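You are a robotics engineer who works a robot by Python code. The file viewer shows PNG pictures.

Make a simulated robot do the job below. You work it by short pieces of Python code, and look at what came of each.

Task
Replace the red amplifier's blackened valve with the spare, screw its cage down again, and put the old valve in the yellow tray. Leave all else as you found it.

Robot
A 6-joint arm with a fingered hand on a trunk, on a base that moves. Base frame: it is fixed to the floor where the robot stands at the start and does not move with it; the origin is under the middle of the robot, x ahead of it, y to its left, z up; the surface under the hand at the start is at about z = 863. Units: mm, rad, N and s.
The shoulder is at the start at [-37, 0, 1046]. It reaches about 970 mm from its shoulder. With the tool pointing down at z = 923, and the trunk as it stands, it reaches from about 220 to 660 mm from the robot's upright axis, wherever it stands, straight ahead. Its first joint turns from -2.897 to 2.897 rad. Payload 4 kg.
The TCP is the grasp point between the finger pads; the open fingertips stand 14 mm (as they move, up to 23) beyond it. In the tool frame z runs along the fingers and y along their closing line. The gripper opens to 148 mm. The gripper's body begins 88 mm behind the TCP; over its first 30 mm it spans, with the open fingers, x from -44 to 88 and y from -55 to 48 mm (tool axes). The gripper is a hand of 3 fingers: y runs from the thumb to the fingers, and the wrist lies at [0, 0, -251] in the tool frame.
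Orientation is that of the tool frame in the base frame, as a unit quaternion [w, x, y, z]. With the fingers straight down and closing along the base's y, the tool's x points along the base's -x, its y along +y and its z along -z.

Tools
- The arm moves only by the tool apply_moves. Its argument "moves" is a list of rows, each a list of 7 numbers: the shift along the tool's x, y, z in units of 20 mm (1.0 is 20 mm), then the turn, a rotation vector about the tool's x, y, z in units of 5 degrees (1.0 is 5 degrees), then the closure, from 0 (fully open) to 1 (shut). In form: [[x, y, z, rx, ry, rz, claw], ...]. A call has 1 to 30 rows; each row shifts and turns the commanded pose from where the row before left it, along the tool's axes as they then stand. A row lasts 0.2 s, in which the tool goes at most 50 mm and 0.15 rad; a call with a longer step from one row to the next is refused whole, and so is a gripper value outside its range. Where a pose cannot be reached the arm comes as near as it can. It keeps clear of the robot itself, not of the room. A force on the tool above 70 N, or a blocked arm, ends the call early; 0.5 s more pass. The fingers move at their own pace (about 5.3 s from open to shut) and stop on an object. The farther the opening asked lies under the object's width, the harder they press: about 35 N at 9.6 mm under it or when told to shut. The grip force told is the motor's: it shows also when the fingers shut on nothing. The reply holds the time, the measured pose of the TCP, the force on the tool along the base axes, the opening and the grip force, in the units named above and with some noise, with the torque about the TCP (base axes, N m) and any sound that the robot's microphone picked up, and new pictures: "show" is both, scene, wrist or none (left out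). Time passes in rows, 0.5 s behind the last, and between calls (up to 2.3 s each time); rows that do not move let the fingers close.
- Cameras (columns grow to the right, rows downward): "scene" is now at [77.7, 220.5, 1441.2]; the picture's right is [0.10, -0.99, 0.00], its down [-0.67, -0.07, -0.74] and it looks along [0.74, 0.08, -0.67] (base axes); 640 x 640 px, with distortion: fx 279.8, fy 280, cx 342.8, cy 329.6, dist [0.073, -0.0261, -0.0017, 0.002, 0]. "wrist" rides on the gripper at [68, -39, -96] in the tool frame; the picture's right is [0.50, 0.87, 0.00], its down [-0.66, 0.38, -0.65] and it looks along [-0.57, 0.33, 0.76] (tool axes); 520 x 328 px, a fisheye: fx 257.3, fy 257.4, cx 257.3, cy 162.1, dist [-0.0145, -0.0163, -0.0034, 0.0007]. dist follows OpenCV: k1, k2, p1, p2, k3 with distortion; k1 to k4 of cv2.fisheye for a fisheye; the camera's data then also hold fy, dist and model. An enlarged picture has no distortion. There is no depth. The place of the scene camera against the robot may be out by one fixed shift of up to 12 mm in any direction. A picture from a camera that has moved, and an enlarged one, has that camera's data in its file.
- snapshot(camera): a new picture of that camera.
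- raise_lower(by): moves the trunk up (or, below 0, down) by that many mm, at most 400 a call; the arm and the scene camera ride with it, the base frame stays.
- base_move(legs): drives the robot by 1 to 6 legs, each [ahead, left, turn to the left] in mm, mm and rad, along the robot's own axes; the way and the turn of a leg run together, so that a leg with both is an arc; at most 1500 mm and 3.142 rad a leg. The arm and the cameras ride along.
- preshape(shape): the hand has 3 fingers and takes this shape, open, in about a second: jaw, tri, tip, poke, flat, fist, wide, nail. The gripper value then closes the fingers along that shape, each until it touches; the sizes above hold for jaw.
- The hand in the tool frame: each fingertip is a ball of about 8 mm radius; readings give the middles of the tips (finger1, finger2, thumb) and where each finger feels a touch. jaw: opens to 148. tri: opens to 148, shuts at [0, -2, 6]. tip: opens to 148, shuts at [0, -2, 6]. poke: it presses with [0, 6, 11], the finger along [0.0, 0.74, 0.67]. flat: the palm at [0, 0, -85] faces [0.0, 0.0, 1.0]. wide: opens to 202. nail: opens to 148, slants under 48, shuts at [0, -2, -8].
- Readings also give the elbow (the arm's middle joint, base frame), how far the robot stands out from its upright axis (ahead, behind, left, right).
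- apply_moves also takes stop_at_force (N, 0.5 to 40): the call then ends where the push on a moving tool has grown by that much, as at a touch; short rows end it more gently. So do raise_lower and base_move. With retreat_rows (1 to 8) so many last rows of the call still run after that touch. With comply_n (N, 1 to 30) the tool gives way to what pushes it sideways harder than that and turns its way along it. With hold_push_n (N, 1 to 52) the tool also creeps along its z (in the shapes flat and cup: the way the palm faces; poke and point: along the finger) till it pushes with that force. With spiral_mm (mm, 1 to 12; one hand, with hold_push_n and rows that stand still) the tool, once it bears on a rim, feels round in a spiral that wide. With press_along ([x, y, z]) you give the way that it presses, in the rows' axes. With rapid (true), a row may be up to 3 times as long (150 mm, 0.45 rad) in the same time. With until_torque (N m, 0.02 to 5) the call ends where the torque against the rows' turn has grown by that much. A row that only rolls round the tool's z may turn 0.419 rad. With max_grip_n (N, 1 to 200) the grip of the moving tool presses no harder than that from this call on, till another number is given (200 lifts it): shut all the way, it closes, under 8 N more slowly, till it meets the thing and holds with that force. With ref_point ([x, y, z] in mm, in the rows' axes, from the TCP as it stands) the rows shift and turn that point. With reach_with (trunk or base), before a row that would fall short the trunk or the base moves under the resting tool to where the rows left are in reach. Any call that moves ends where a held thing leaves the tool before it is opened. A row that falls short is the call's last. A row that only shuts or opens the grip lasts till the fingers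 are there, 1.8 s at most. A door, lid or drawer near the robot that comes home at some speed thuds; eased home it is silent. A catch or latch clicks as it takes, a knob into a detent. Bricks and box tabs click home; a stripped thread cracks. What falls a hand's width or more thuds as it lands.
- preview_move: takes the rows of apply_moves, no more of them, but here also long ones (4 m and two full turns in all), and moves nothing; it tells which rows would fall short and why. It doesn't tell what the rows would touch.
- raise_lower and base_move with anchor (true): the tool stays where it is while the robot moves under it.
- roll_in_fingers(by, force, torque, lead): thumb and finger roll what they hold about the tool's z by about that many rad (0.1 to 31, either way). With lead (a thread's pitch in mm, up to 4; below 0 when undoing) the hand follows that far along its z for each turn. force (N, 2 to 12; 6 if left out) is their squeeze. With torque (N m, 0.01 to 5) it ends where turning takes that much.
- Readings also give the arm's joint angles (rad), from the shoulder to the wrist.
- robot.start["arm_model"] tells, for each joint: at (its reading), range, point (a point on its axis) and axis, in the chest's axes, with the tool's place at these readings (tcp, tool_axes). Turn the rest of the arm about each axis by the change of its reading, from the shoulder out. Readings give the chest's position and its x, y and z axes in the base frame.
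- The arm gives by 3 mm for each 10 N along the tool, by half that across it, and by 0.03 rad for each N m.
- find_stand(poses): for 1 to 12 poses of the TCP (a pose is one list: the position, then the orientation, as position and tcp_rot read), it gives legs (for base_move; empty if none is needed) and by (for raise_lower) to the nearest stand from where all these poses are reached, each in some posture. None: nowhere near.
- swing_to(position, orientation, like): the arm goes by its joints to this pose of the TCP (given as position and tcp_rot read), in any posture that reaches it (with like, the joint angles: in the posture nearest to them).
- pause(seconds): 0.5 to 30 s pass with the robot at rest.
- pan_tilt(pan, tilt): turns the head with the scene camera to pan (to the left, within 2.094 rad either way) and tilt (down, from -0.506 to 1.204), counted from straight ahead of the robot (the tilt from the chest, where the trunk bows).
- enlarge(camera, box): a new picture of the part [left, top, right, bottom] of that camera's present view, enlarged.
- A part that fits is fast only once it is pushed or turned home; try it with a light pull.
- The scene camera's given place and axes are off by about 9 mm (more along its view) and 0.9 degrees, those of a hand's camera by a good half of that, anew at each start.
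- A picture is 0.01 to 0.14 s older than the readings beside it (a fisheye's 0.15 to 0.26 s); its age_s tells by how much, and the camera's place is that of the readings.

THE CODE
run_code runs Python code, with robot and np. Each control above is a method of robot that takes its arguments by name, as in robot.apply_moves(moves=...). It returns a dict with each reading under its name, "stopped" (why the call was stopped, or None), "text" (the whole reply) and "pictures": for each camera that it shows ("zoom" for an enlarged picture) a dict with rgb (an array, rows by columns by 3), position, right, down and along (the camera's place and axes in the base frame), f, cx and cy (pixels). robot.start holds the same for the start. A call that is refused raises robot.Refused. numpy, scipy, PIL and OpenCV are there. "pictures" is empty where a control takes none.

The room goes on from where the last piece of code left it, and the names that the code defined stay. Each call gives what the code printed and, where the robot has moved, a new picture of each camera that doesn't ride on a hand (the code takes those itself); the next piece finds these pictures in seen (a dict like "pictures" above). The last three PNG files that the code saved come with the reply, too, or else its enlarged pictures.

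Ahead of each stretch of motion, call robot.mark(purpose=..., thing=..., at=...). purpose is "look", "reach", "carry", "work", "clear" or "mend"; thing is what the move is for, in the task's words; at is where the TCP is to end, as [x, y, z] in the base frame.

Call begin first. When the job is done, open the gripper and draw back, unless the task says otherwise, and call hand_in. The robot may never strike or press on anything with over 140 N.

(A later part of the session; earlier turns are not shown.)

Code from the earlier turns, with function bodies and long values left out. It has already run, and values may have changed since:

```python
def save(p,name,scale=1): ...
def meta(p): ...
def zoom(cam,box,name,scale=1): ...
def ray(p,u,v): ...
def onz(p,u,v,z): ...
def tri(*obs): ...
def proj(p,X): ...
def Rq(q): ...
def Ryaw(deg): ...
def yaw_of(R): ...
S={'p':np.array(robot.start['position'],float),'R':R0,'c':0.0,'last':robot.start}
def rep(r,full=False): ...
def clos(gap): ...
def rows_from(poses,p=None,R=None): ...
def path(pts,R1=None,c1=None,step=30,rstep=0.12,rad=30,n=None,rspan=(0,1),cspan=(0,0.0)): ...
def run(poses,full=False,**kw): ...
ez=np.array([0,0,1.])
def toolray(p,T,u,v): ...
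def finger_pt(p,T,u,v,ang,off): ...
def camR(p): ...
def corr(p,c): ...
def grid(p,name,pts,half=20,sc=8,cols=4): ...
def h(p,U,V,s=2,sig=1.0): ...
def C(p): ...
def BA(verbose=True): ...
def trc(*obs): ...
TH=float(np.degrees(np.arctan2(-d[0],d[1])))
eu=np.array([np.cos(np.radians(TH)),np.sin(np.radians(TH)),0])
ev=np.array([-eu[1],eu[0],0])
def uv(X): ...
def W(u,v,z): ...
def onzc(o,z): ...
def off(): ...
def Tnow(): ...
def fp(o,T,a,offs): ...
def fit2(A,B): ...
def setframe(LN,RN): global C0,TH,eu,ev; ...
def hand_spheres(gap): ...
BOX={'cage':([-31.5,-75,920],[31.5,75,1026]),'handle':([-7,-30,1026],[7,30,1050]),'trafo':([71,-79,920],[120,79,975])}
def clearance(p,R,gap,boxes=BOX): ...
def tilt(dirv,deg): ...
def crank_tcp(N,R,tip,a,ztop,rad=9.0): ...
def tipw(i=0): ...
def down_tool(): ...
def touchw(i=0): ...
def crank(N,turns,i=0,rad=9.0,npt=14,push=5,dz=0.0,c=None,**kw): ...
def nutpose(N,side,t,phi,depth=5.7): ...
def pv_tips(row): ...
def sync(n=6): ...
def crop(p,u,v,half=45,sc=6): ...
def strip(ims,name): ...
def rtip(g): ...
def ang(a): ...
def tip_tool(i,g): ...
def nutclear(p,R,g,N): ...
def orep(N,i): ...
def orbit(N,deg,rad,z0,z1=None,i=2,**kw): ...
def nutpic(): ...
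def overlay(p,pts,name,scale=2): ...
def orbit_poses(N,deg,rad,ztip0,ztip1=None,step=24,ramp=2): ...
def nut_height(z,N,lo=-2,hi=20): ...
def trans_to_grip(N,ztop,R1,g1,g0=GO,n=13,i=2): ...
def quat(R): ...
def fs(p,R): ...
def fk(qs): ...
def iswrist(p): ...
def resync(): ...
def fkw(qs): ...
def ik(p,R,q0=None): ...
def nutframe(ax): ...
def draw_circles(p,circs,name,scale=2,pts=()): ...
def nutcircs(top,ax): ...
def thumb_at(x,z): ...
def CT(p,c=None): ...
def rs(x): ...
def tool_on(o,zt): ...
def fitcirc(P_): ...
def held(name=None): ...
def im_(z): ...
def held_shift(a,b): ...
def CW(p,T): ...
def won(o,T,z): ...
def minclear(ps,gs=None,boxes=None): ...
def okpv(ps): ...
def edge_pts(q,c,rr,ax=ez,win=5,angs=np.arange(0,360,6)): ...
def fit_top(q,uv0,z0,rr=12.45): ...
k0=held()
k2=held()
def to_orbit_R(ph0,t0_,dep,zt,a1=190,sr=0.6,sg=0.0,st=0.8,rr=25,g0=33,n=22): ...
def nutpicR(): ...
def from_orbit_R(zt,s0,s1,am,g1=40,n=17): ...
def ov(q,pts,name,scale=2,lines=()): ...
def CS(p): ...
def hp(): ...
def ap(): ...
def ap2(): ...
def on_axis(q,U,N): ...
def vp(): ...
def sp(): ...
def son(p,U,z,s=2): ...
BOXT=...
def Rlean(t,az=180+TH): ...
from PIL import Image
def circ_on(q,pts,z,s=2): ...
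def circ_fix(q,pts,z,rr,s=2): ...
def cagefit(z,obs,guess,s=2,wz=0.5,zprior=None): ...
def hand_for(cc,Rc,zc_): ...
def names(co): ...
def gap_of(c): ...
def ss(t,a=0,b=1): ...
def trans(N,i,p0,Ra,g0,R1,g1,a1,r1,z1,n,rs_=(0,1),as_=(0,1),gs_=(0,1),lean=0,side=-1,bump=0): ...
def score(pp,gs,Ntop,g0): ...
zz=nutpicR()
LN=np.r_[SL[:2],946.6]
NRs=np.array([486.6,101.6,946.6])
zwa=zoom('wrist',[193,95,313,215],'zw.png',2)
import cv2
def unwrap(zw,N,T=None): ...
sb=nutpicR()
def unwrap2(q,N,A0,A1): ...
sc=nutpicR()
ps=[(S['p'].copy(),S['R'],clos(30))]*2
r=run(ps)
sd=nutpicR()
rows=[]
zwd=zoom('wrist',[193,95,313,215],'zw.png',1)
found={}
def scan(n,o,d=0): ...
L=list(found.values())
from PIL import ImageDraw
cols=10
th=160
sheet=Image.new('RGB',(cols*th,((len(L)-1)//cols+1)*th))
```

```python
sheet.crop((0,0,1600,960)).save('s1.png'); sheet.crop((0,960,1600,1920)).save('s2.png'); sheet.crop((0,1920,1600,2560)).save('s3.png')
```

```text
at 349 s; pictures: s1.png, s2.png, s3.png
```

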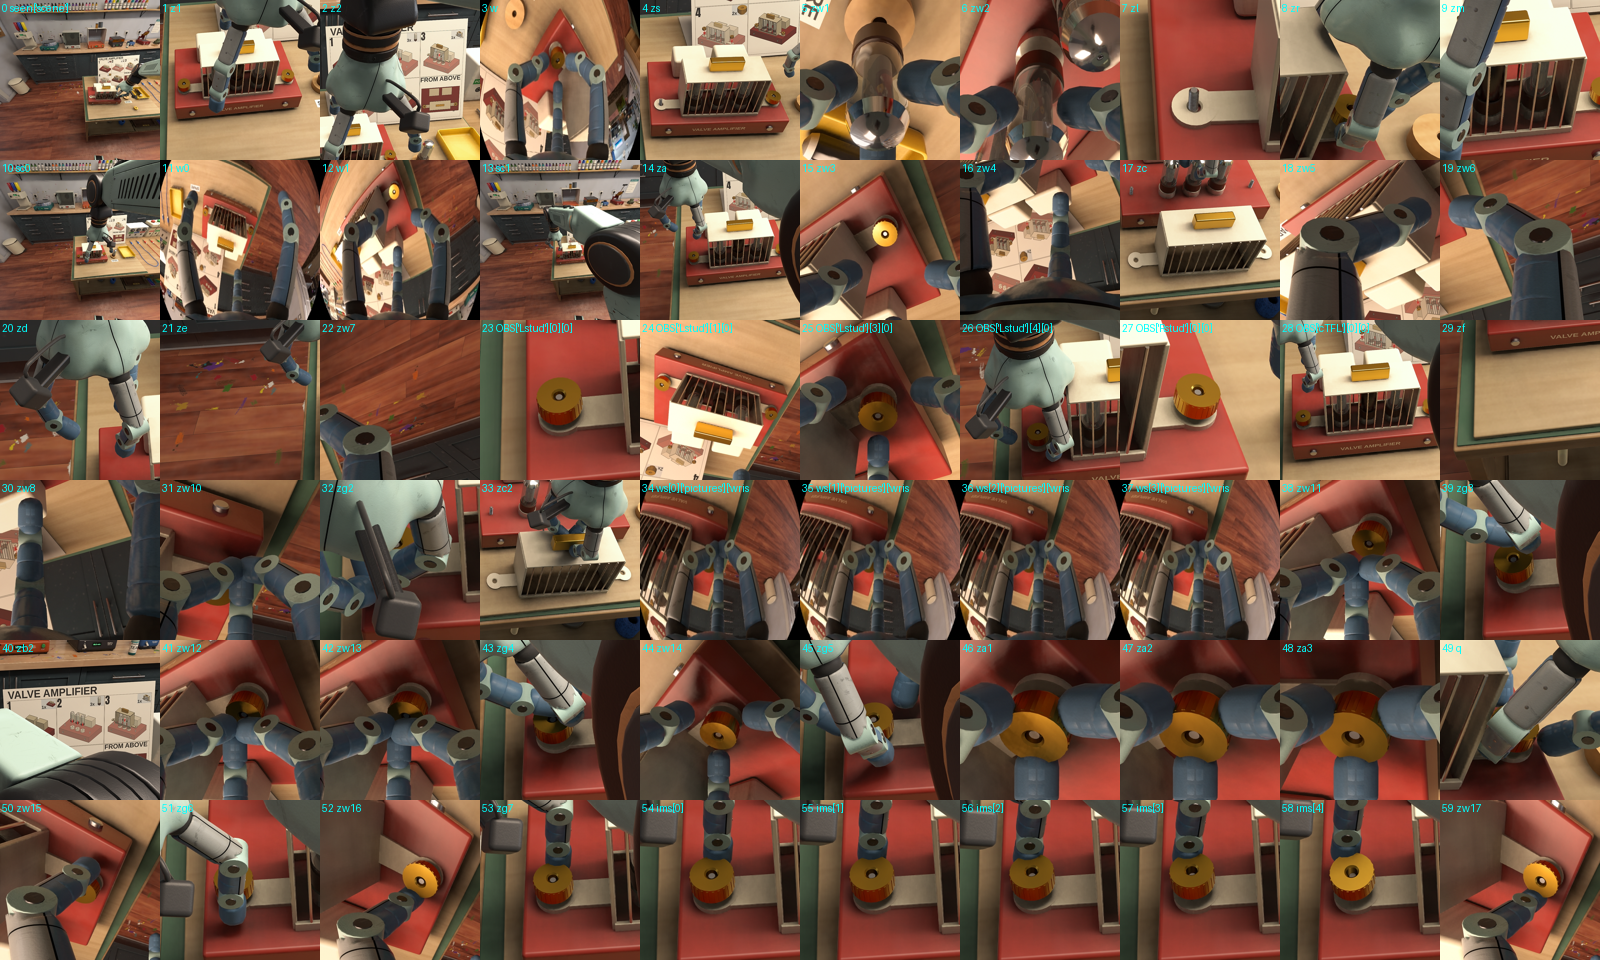

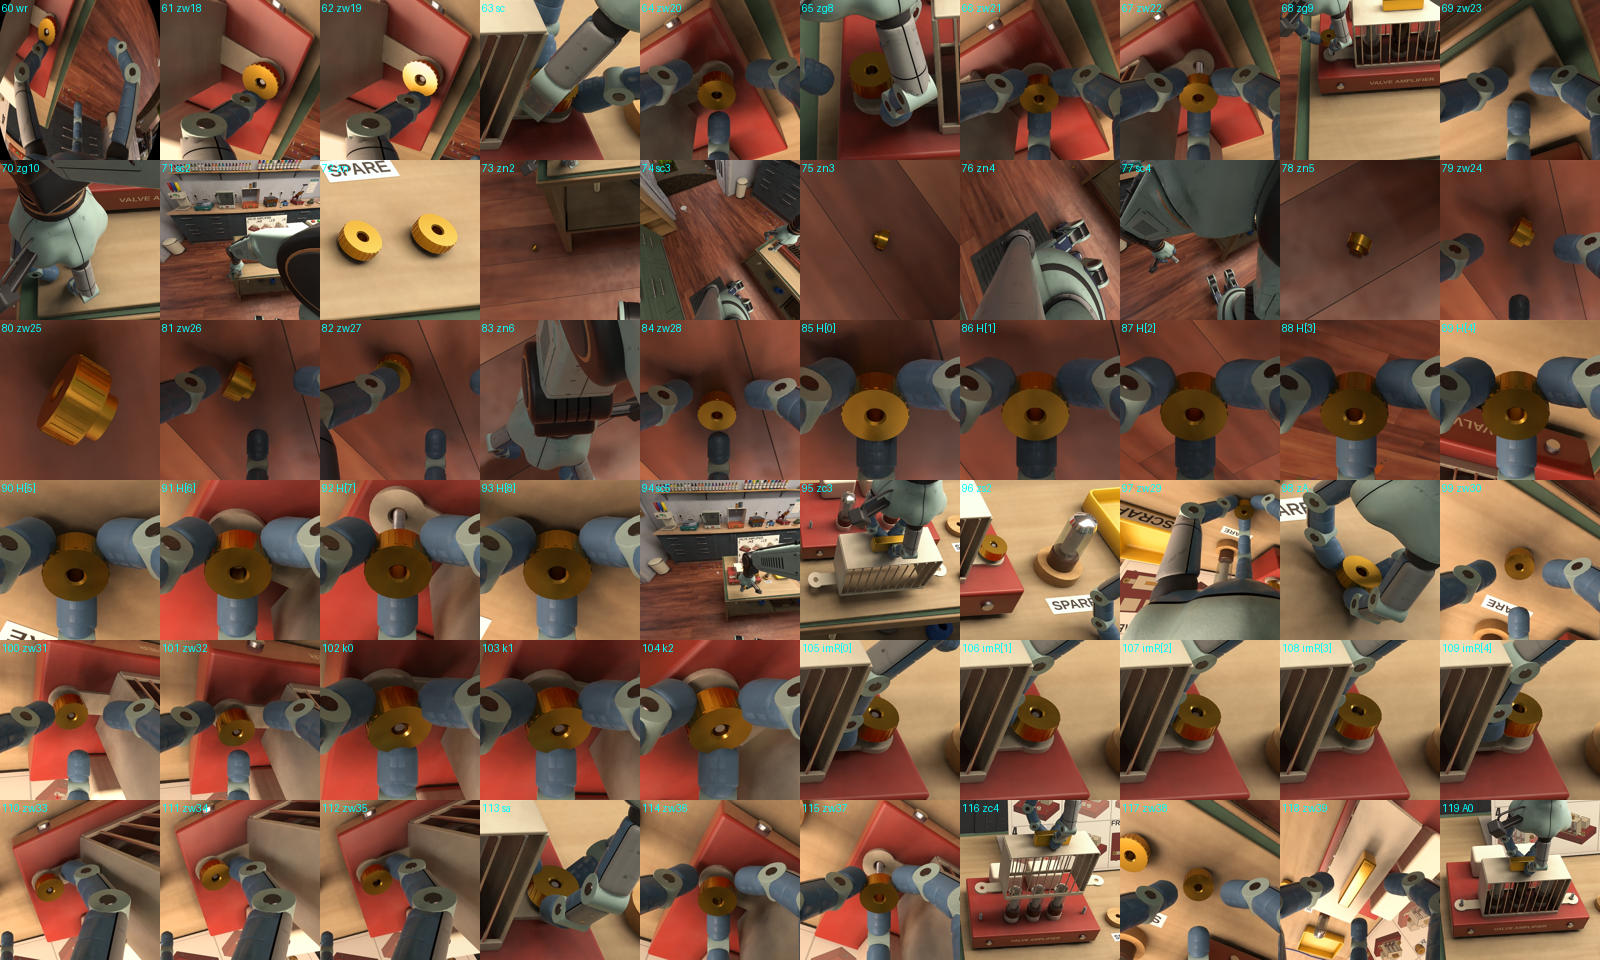

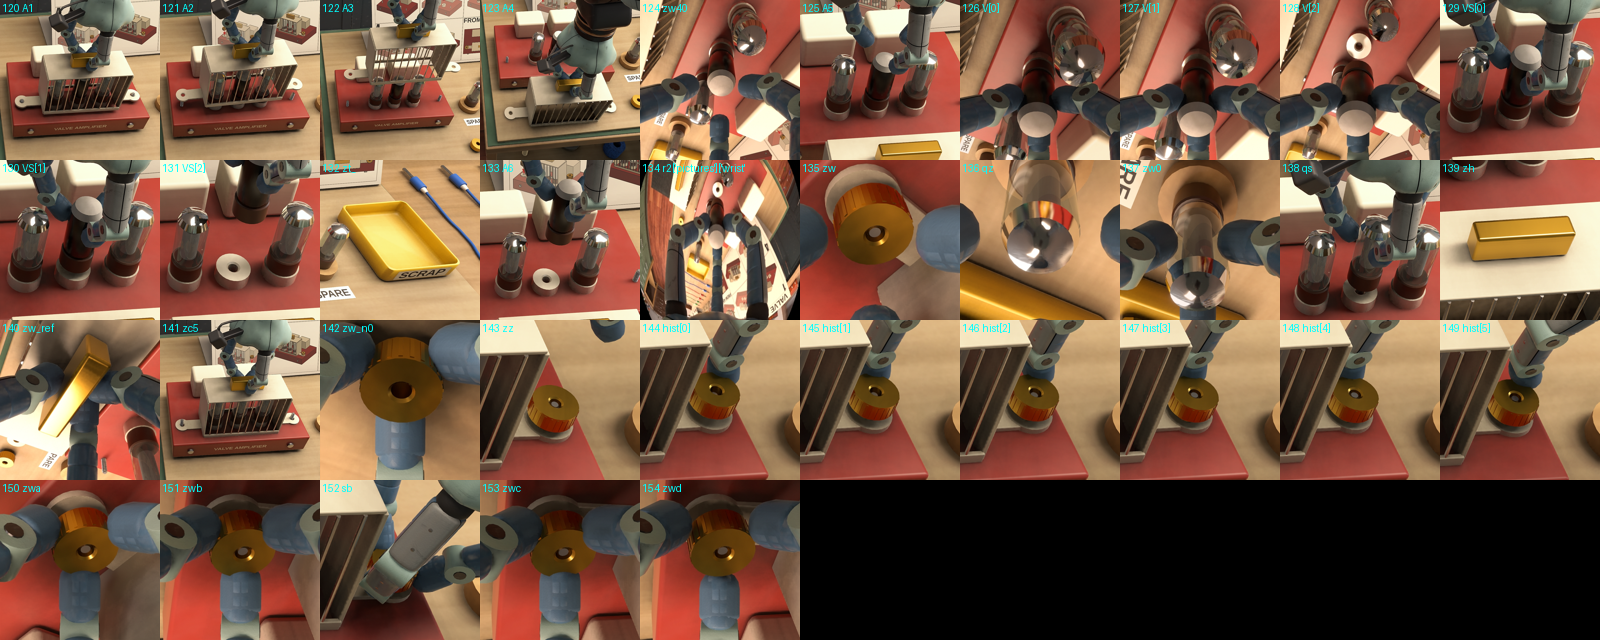

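```python
def rect_hole(o,u0,z=946.7,half=6,res=0.03):
    q=dict(o); 
    N_=onz(q,u0[0],u0[1],z); d=np.array(q['position'])-N_; tanv=np.hypot(d[0],d[1])/d[2]
    e1=np.r_[d[:2],0]/np.hypot(d[0],d[1]); e2=np.cross(ez,e1)
    src=np.float32([proj(q,N_+a*half*e1+b*half*e2) for a,b in ((1,1),(1,-1),(-1,-1),(-1,1))])
    n=int(2*half/res); M=cv2.getPerspectiveTransform(src,np.float32([[0,0],[n,0],[n,n],[0,n]]))
    im=cv2.warpPerspective(np.ascontiguousarray(o['rgb']),M,(n,n),flags=cv2.INTER_CUBIC).astype(float)
    return np.clip(255*(im/np.percentile(im,97))**0.6*0.8,0,255).astype(np.uint8),tanv
zwe=zoom('wrist',[233,128,277,172],'zw.png',1)
ims_=[]
for nm,o,u in (('k0',k0,(255,288)),('k2',k2,(252,290)),('zwa',zwa,(281,234)),('zwd',zwd,(273,241))):
    im,tv=rect_hole(o,u); print(nm,o['rgb'].shape,round(tv,3)); ims_.append(im)
Image.fromarray(np.hstack(ims_)).save('h.png')
```

```text
k0 (520, 520, 3) 1.117
k2 (520, 520, 3) 1.124
zwa (520, 520, 3) 1.011
zwd (520, 520, 3) 1.027
at 349 s; pictures: zw.png, h.png
```

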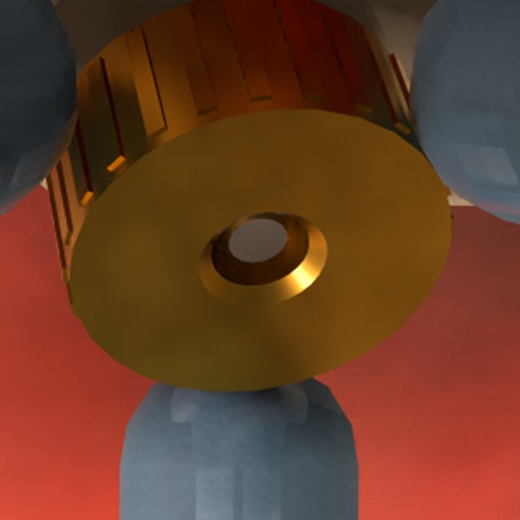

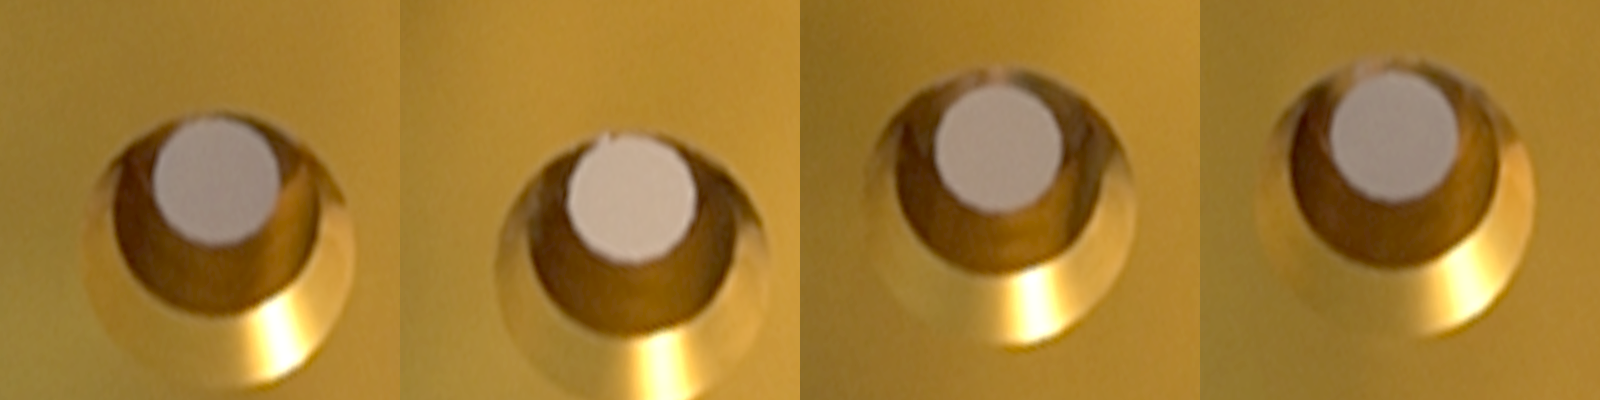

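```python
up=-S['R'].apply([0,0,1.])
RL=Ryaw(TH-60)
NAx=np.array([416.4,-35.6,0])
pts=[S['p']+up*32, W(-30,-165,985), NAx+ez*960, NAx+ez*920]
ps=path(pts,RL,clos(40),step=18,rad=20,rspan=(0.1,0.9),cspan=(0.15,0.6))
gs=[gap_of(q[2]) for q in ps]
print(len(ps),score(ps,gs,NRs,30),minclear(ps,gs,BOX),minclear(ps,gs,{k:v for k,v in BOXT.items() if k!='spare'})); print(np.round([uv(q[0]) for q in ps],0).tolist()); okpv(ps)
print([round(float(nutclear(q[0],q[1],g,NRs)),1) for q,g in zip(ps[:5],gs)], nutclear(S['p'],S['R'],30,NRs),[clearance(q[0],q[1],g,BOX)['cage'] for q,g in zip(ps[:6],gs)])
```

```text
16 (2.9, 0.5) {'cage': 2.9, 'handle': 55.7, 'trafo': 37.1, 'chassis': 9.7, 'spare': 51.5} {'near': 41.7, 'left': 42.9, 'right': 132.9, 'far': 154.8, 'floor': 60.9}
[[1.0, -116.0, 954.0], [-0.0, -118.0, 963.0], [-2.0, -122.0, 973.0], [-8.0, -132.0, 980.0], [-16.0, -144.0, 982.0], [-25.0, -157.0, 983.0], [-35.0, -171.0, 982.0], [-45.0, -184.0, 978.0], [-55.0, -198.0, 974.0], [-64.0, -211.0, 970.0], [-74.0, -223.0, 966.0], [-82.0, -234.0, 959.0], [-86.0, -239.0, 948.0], [-86.0, -239.0, 936.0], [-86.0, -239.0, 927.0], [-86.0, -239.0, 920.0]]
16 every row is in reach
[0.5, 4.7, 14.9, 22.0, 27.3] -0.1 [2.9, 4.9, 8.3, 16.1, 26.9, 38.7]
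at 349 s; pictures: scene
```

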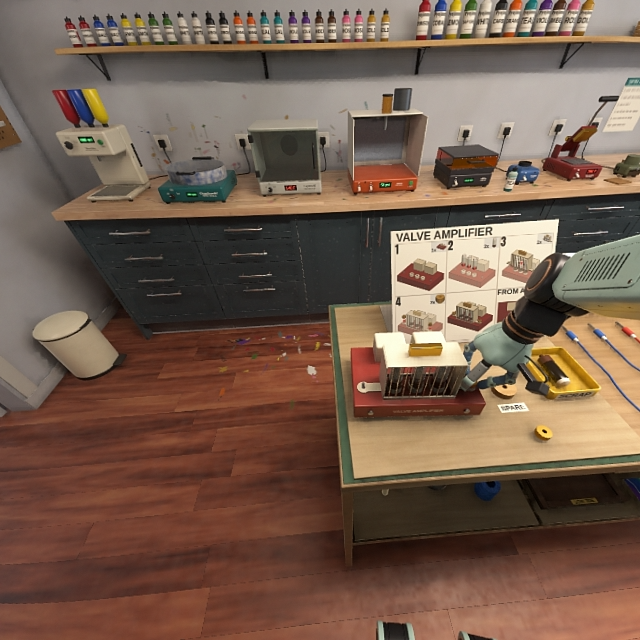

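```python
ps=[(q[0],q[1],min(q[2],clos(33.5))) for q in ps]
robot.mark(purpose='reach',thing='left thumb nut',at=[416.4,-35.6,888.5])
r=run(ps)
zw=zoom('wrist',[213,85,293,165],'zw.png',2)
zz=nutpicR(); save(zz,'n.png',1)
print(np.mean([robot.snapshot(camera='wrist')['pictures']['wrist']['position'] for _ in range(6)],0)-RL.apply([68,-39,-96]),S['p'])
```

```text
{'stopped': None, 'clock': 353.0, 'position': [416.3, -34.8, 921.3], 'contact_force': [0.3, 0.0, -0.3], 'ft_torque': [-0.02, 0.02, 0.01], 'finger_gap': 40.2, 'grip_force': 0.0, 'fingertips': [[23.8, 14.1, 5.8], [-22.9, 13.0, 6.5], [0.2, -27.2, 5.4]]} ypr [-52.21   0.15  -0.05]
{"joints allow a turn about the tool's z of": [4.014, -1.92]}
[412.74 -35.77 921.9 ] [416.4 -35.6 920. ]
at 353 s; pictures: scene, zw.png, n.png
```

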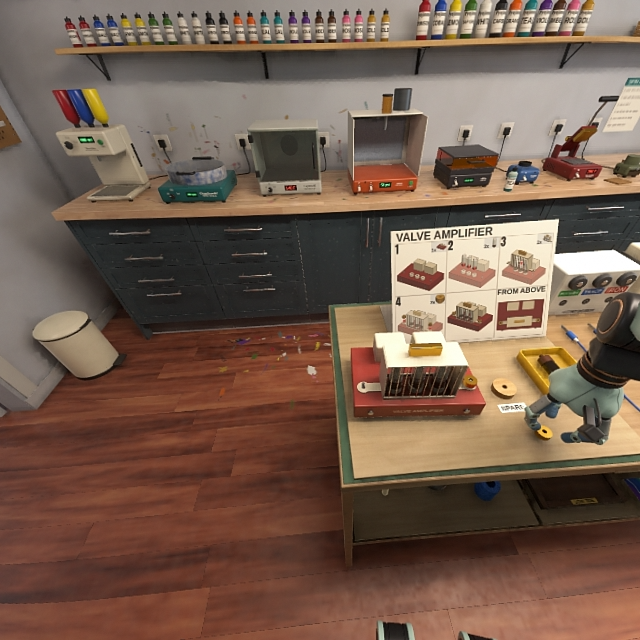

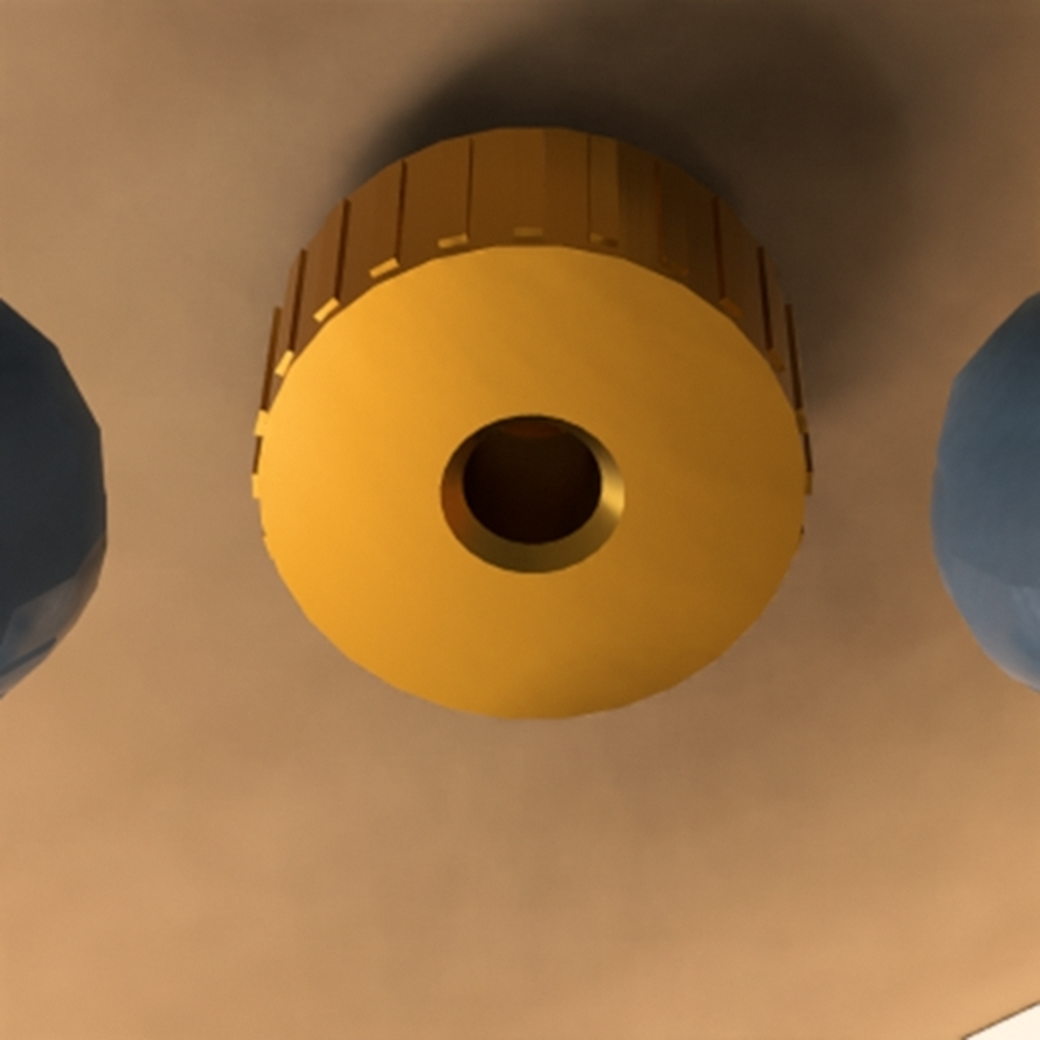

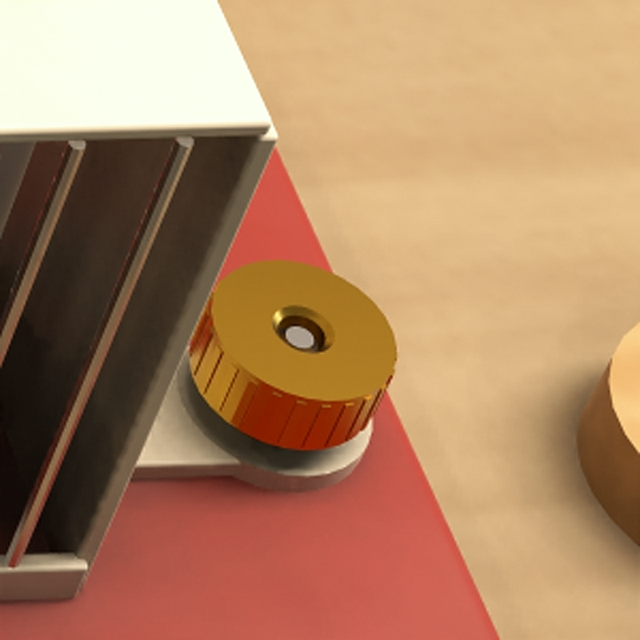

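```python
qw=CW(zw,(S['p'],S['R']))
pts=[(259,480),(282,378),(375,285),(530,246),(690,288),(785,385),(805,485),(765,615),(670,690),(535,719),(400,690),(305,618)]
for z in (887,889,891): print(z,circ_on(qw,pts,z))
c_=circ_on(qw,pts,889.3)[0]
PN=np.array([c_[0],c_[1],888.0])+RL.apply([0.1,-0.4,0])
print(PN)
r=run(path([PN],RL,clos(34),step=11),stop_at_force=3)
if not r['stopped']:
    r=run([(PN,RL,1.0)]*3,max_grip_n=5.5)
zw=zoom('wrist',[203,110,303,210],'zw.png',2)
```

```text
887 (array([419.07, -36.47]), 12.93, 0.14)
889 (array([417.94, -35.98]), 12.73, 0.14)
891 (array([416.81, -35.5 ]), 12.53, 0.13)
[417.4  -36.08 888.  ]
{'stopped': None, 'clock': 354.7, 'position': [417.3, -36.2, 887.8], 'contact_force': [0.1, 0.3, -0.6], 'ft_torque': [0.04, 0.01, -0.01], 'finger_gap': 36.2, 'grip_force': 0.0, 'fingertips': [[21.2, 12.1, 5.1], [-21.0, 13.1, 5.6], [-0.1, -25.1, 5.7]]} ypr [-52.21   0.21   0.1 ]
{"joints allow a turn about the tool's z of": [4.014, -1.92]}
{'stopped': None, 'clock': 356.2, 'position': [417.4, -36.2, 888.2], 'contact_force': [-0.4, 0.1, 0.6], 'ft_torque': [0.03, 0.02, -0.01], 'finger_gap': 23.6, 'grip_force': 3.9, 'fingertips': [[16.6, 9.8, 4.9], [-16.7, 9.6, 4.7], [0.1, -17.9, 6.2]]} ypr [-52.21   0.15  -0.05]
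{'mean force': [-0.01, -0.11, 0.1], 'touch': [[11.0, 6.6, 4.9], [-11.5, 6.3, 5.4], [0.2, -12.0, 5.5]], "joints allow a turn about the tool's z of": [4.014, -1.92]}
at 356 s; pictures: scene, zw.png
```

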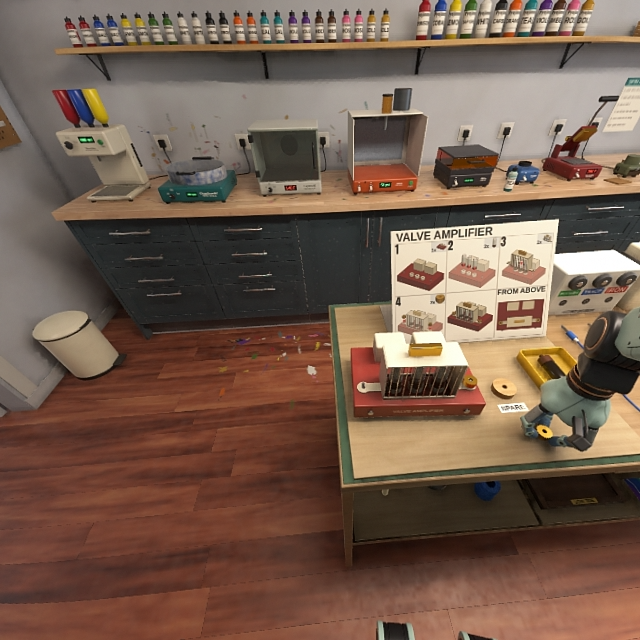

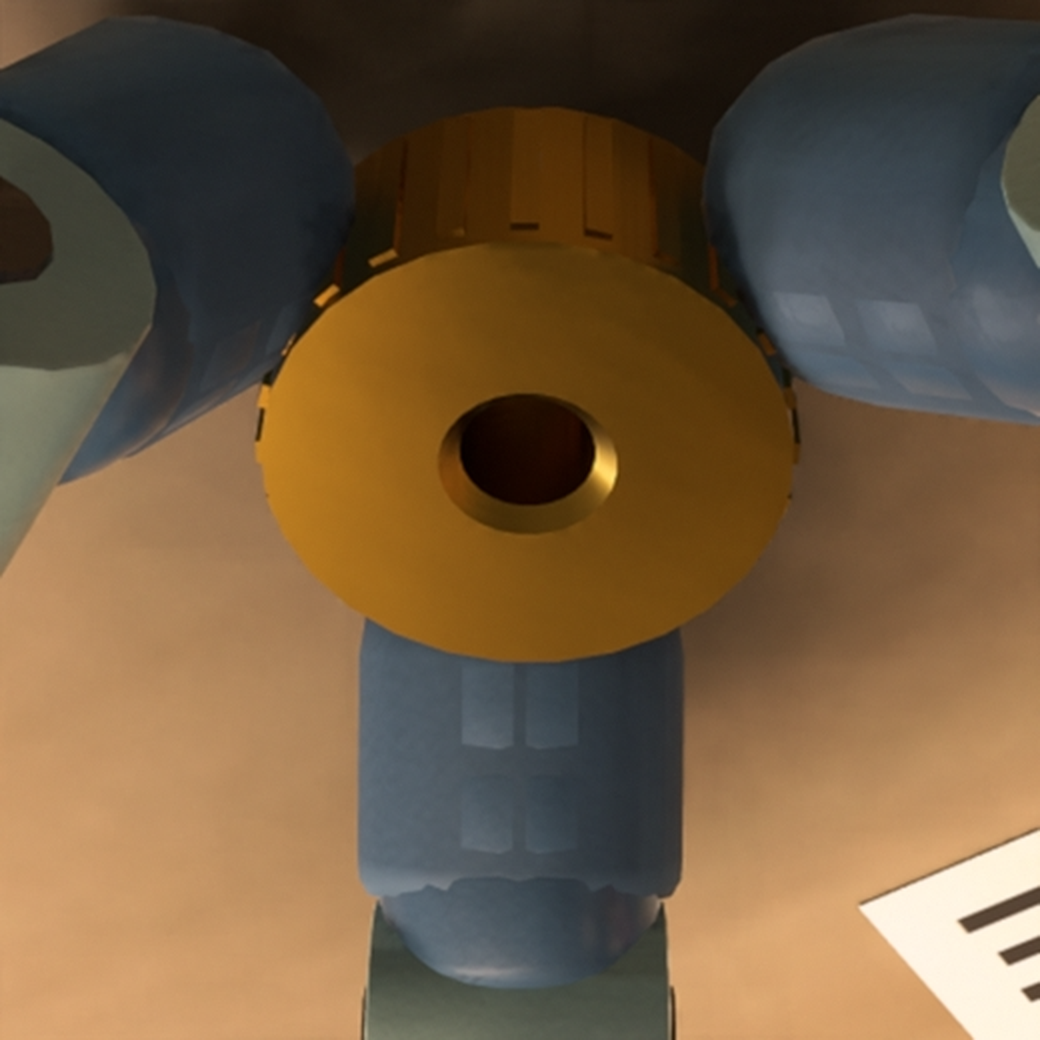

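```python
tgt=np.r_[LN[:2],982.]
pts=[PN+ez*70, W(-100,-120,992), W(-100,75,992), W(-55,128,992), np.r_[LN[:2],992]+ev*3, tgt]
ps=path(pts,RL,1.0,step=22,rad=30)
print(len(ps),np.round([uv(q[0]) for q in ps],0).tolist()); mc=minclear(ps,[24]*len(ps),BOX); print(mc)
k=max(3,len(ps)-30)
okpv(ps[:k]); okpv(ps[k:])
assert mc['cage']>4
robot.mark(purpose='carry',thing='left thumb nut',at=[float(LN[0]),float(LN[1]),949.0])
r=run(ps[:k],max_grip_n=5.5)
if not r['stopped'] and 20<r['finger_gap']<26 and r['grip_force']>4:
    r=run(ps[k:],max_grip_n=5.5)
zw=zoom('wrist',[193,85,313,205],'zw.png',2)
zl=zoom('scene',[340,345,396,401],'zl.png',2)
```

```text
31 [[-85.0, -240.0, 895.0], [-85.0, -240.0, 905.0], [-85.0, -240.0, 916.0], [-85.0, -240.0, 928.0], [-86.0, -238.0, 942.0], [-87.0, -231.0, 955.0], [-88.0, -217.0, 964.0], [-90.0, -201.0, 969.0], [-92.0, -183.0, 974.0], [-95.0, -165.0, 979.0], [-97.0, -146.0, 985.0], [-99.0, -126.0, 989.0], [-100.0, -106.0, 991.0], [-100.0, -85.0, 992.0], [-100.0, -63.0, 992.0], [-100.0, -42.0, 992.0], [-100.0, -21.0, 992.0], [-100.0, 0.0, 992.0], [-100.0, 21.0, 992.0], [-100.0, 41.0, 992.0], [-98.0, 61.0, 992.0], [-93.0, 79.0, 992.0], [-83.0, 95.0, 992.0], [-72.0, 108.0, 992.0], [-59.0, 118.0, 992.0], [-45.0, 123.0, 992.0], [-31.0, 122.0, 992.0], [-19.0, 120.0, 992.0], [-8.0, 117.0, 992.0], [-0.0, 114.0, 989.0], [-0.0, 112.0, 982.0]]
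{'cage': 1.2, 'handle': 39.0, 'trafo': 37.6, 'chassis': 42.7, 'spare': 42.9}
3 every row is in reach
28 every row is in reach
Traceback (most recent call last):
  File "code157", line 7, in <module>
    assert mc['cage']>4
           ^^^^^^^^^^^^
AssertionError
at 356 s; pictures: scene
```

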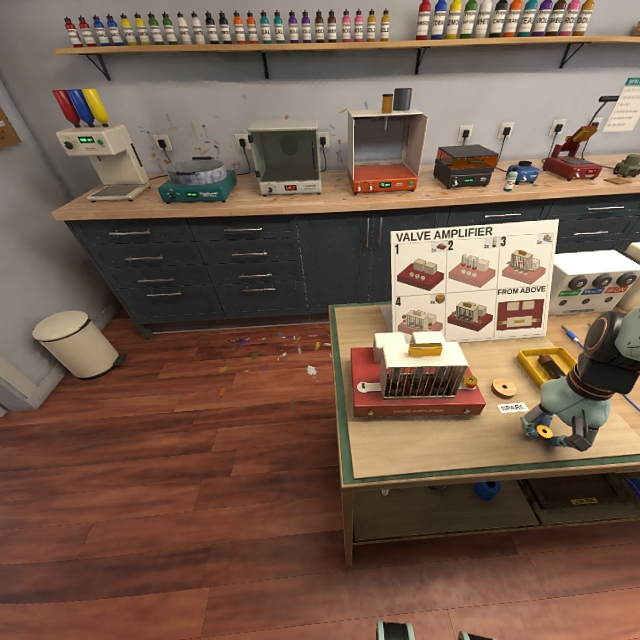

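```python
pts=[PN+ez*70, W(-108,-120,995), W(-108,85,998), W(-66,140,998), np.r_[LN[:2],994]+ev*14-eu*4, tgt]
ps=path(pts,RL,1.0,step=22,rad=30)
print(len(ps),[clearance(q[0],q[1],24,BOX)['cage'] for q in ps]); mc=minclear(ps,[24]*len(ps),BOX); print(mc)
k=max(3,len(ps)-30)
okpv(ps[:k]); okpv(ps[k:])
assert mc['cage']>5
robot.mark(purpose='carry',thing='left thumb nut',at=[float(LN[0]),float(LN[1]),949.0])
r=run(ps[:k],max_grip_n=5.5)
if not r['stopped'] and 20<r['finger_gap']<26 and r['grip_force']>4:
    r=run(ps[k:],max_grip_n=5.5)
zw=zoom('wrist',[193,85,313,205],'zw.png',2)
zl=zoom('scene',[340,345,396,401],'zl.png',2)
```

```text
32 [120.1, 120.1, 120.1, 120.0, 118.4, 112.3, 102.0, 90.2, 79.5, 70.8, 65.7, 64.8, 55.7, 39.8, 29.0, 27.3, 27.4, 27.5, 27.6, 27.7, 27.3, 23.2, 15.7, 14.6, 22.1, 27.5, 27.2, 24.2, 21.4, 17.0, 10.9, 6.5]
{'cage': 6.5, 'handle': 39.0, 'trafo': 37.6, 'chassis': 42.7, 'spare': 43.0}
3 every row is in reach
29 every row is in reach
{'stopped': None, 'clock': 357.2, 'position': [416.2, -36.4, 916.8], 'contact_force': [-0.1, -0.8, -0.5], 'ft_torque': [0.0, 0.0, -0.01], 'finger_gap': 23.3, 'grip_force': 4.0, 'fingertips': [[16.6, 9.8, 4.9], [-16.7, 9.6, 4.7], [-0.4, -18.8, 6.2]]} ypr [-52.21   0.15  -0.05]
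{'touch': [[10.7, 7.2, 5.1], [-11.2, 6.5, 4.7], [-0.4, -11.9, 6.3]], "joints allow a turn about the tool's z of": [4.014, -1.92]}
at 357 s; pictures: scene, zw.png, zl.png
```

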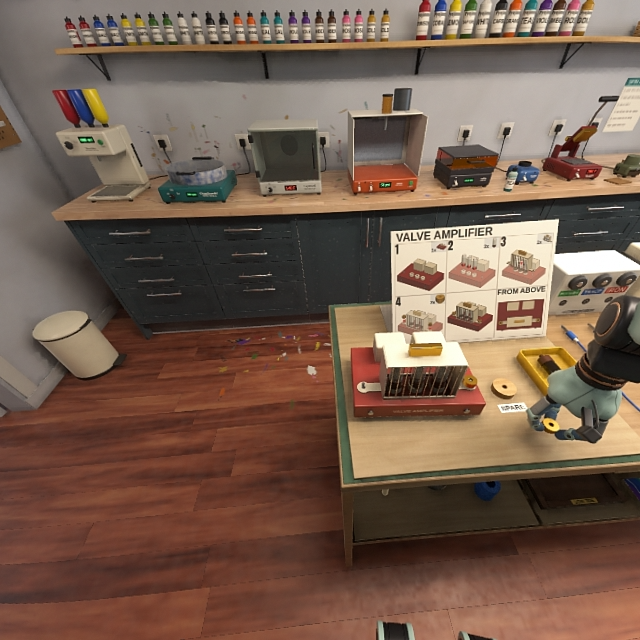

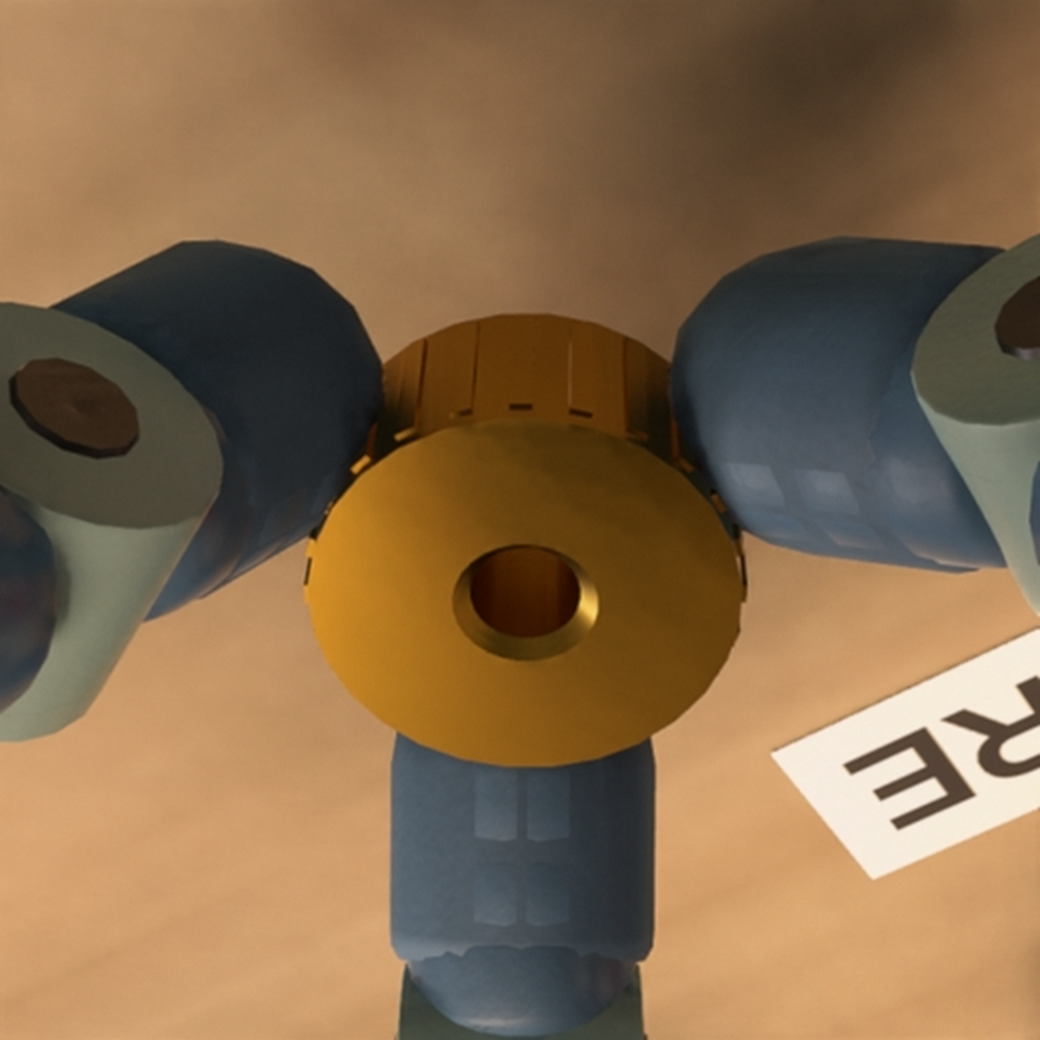

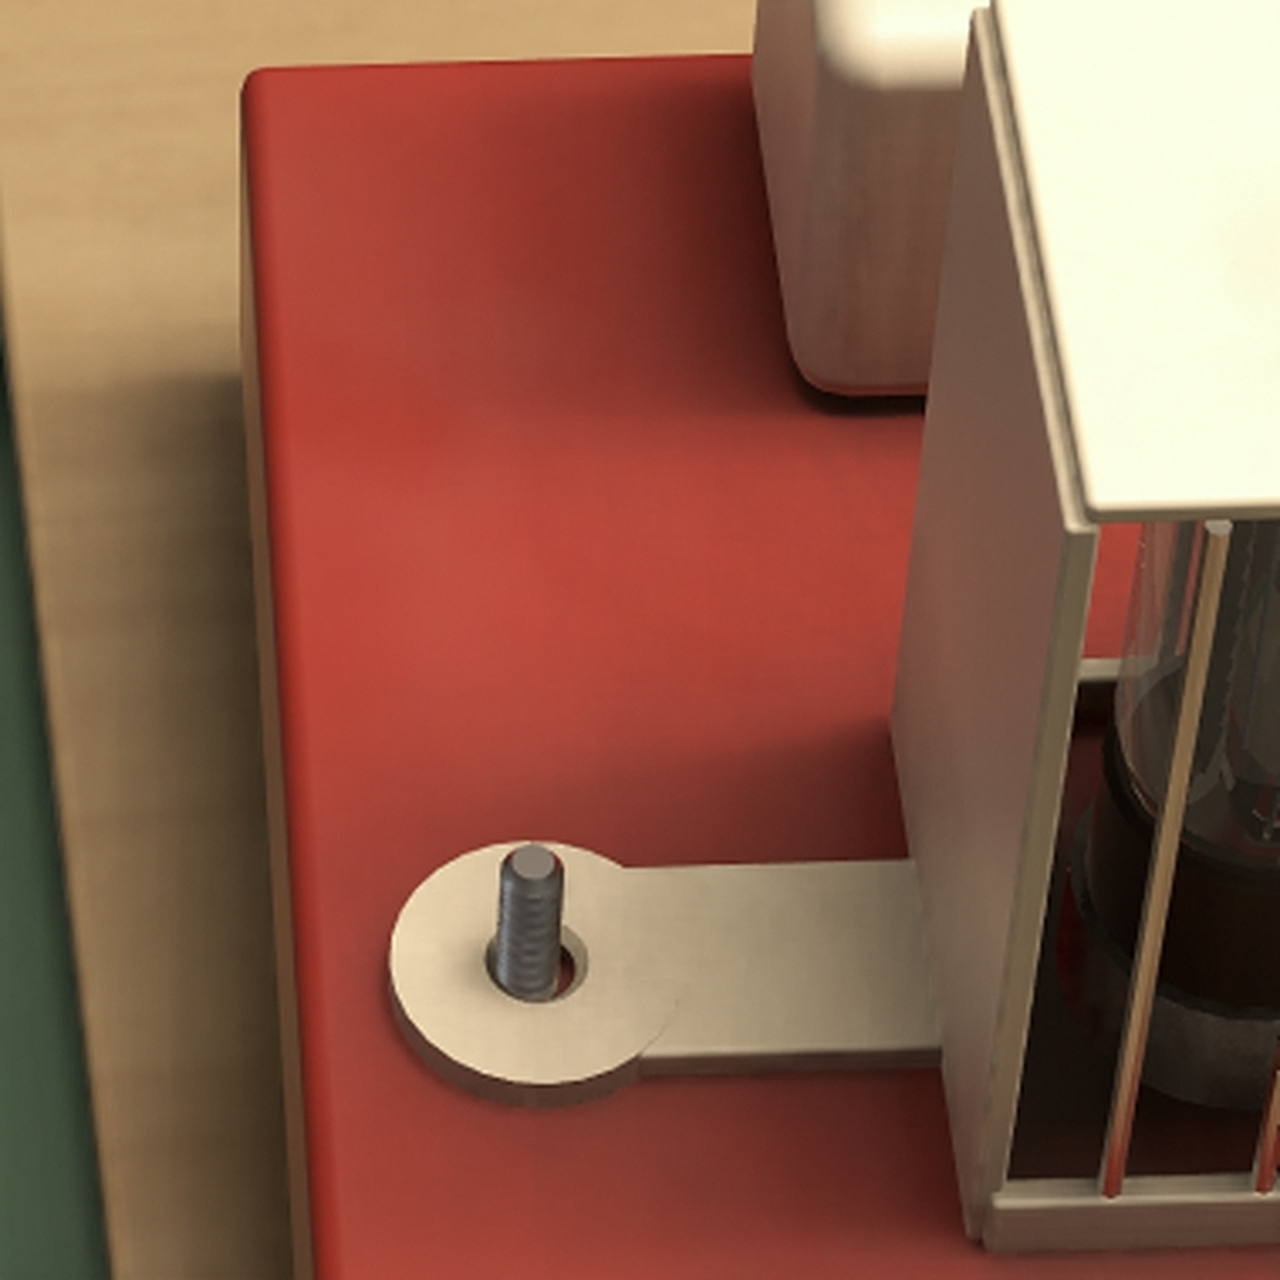

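```python
zl_stud=zl
r=run(ps[k:],max_grip_n=5.5)
zw=zoom('wrist',[193,85,313,205],'zw.png',2)
zl=zoom('scene',[340,345,396,401],'zl.png',2)
```

```text
{'stopped': None, 'clock': 363.4, 'position': [456.0, 324.4, 981.9], 'contact_force': [-0.8, 0.1, -0.7], 'ft_torque': [-0.03, 0.0, -0.04], 'finger_gap': 24.3, 'grip_force': 4.8, 'fingertips': [[16.9, 9.3, 6.4], [-16.7, 9.6, 4.7], [-0.2, -18.8, 4.6]]} ypr [-52.31  -0.1    0.21]
{'touch': [[10.8, 6.6, 4.1], [-11.3, 6.4, 5.0], [0.1, -11.6, 4.8]], "joints allow a turn about the tool's z of": [3.142, -2.793]}
at 363 s; pictures: scene, zw.png, zl.png
```

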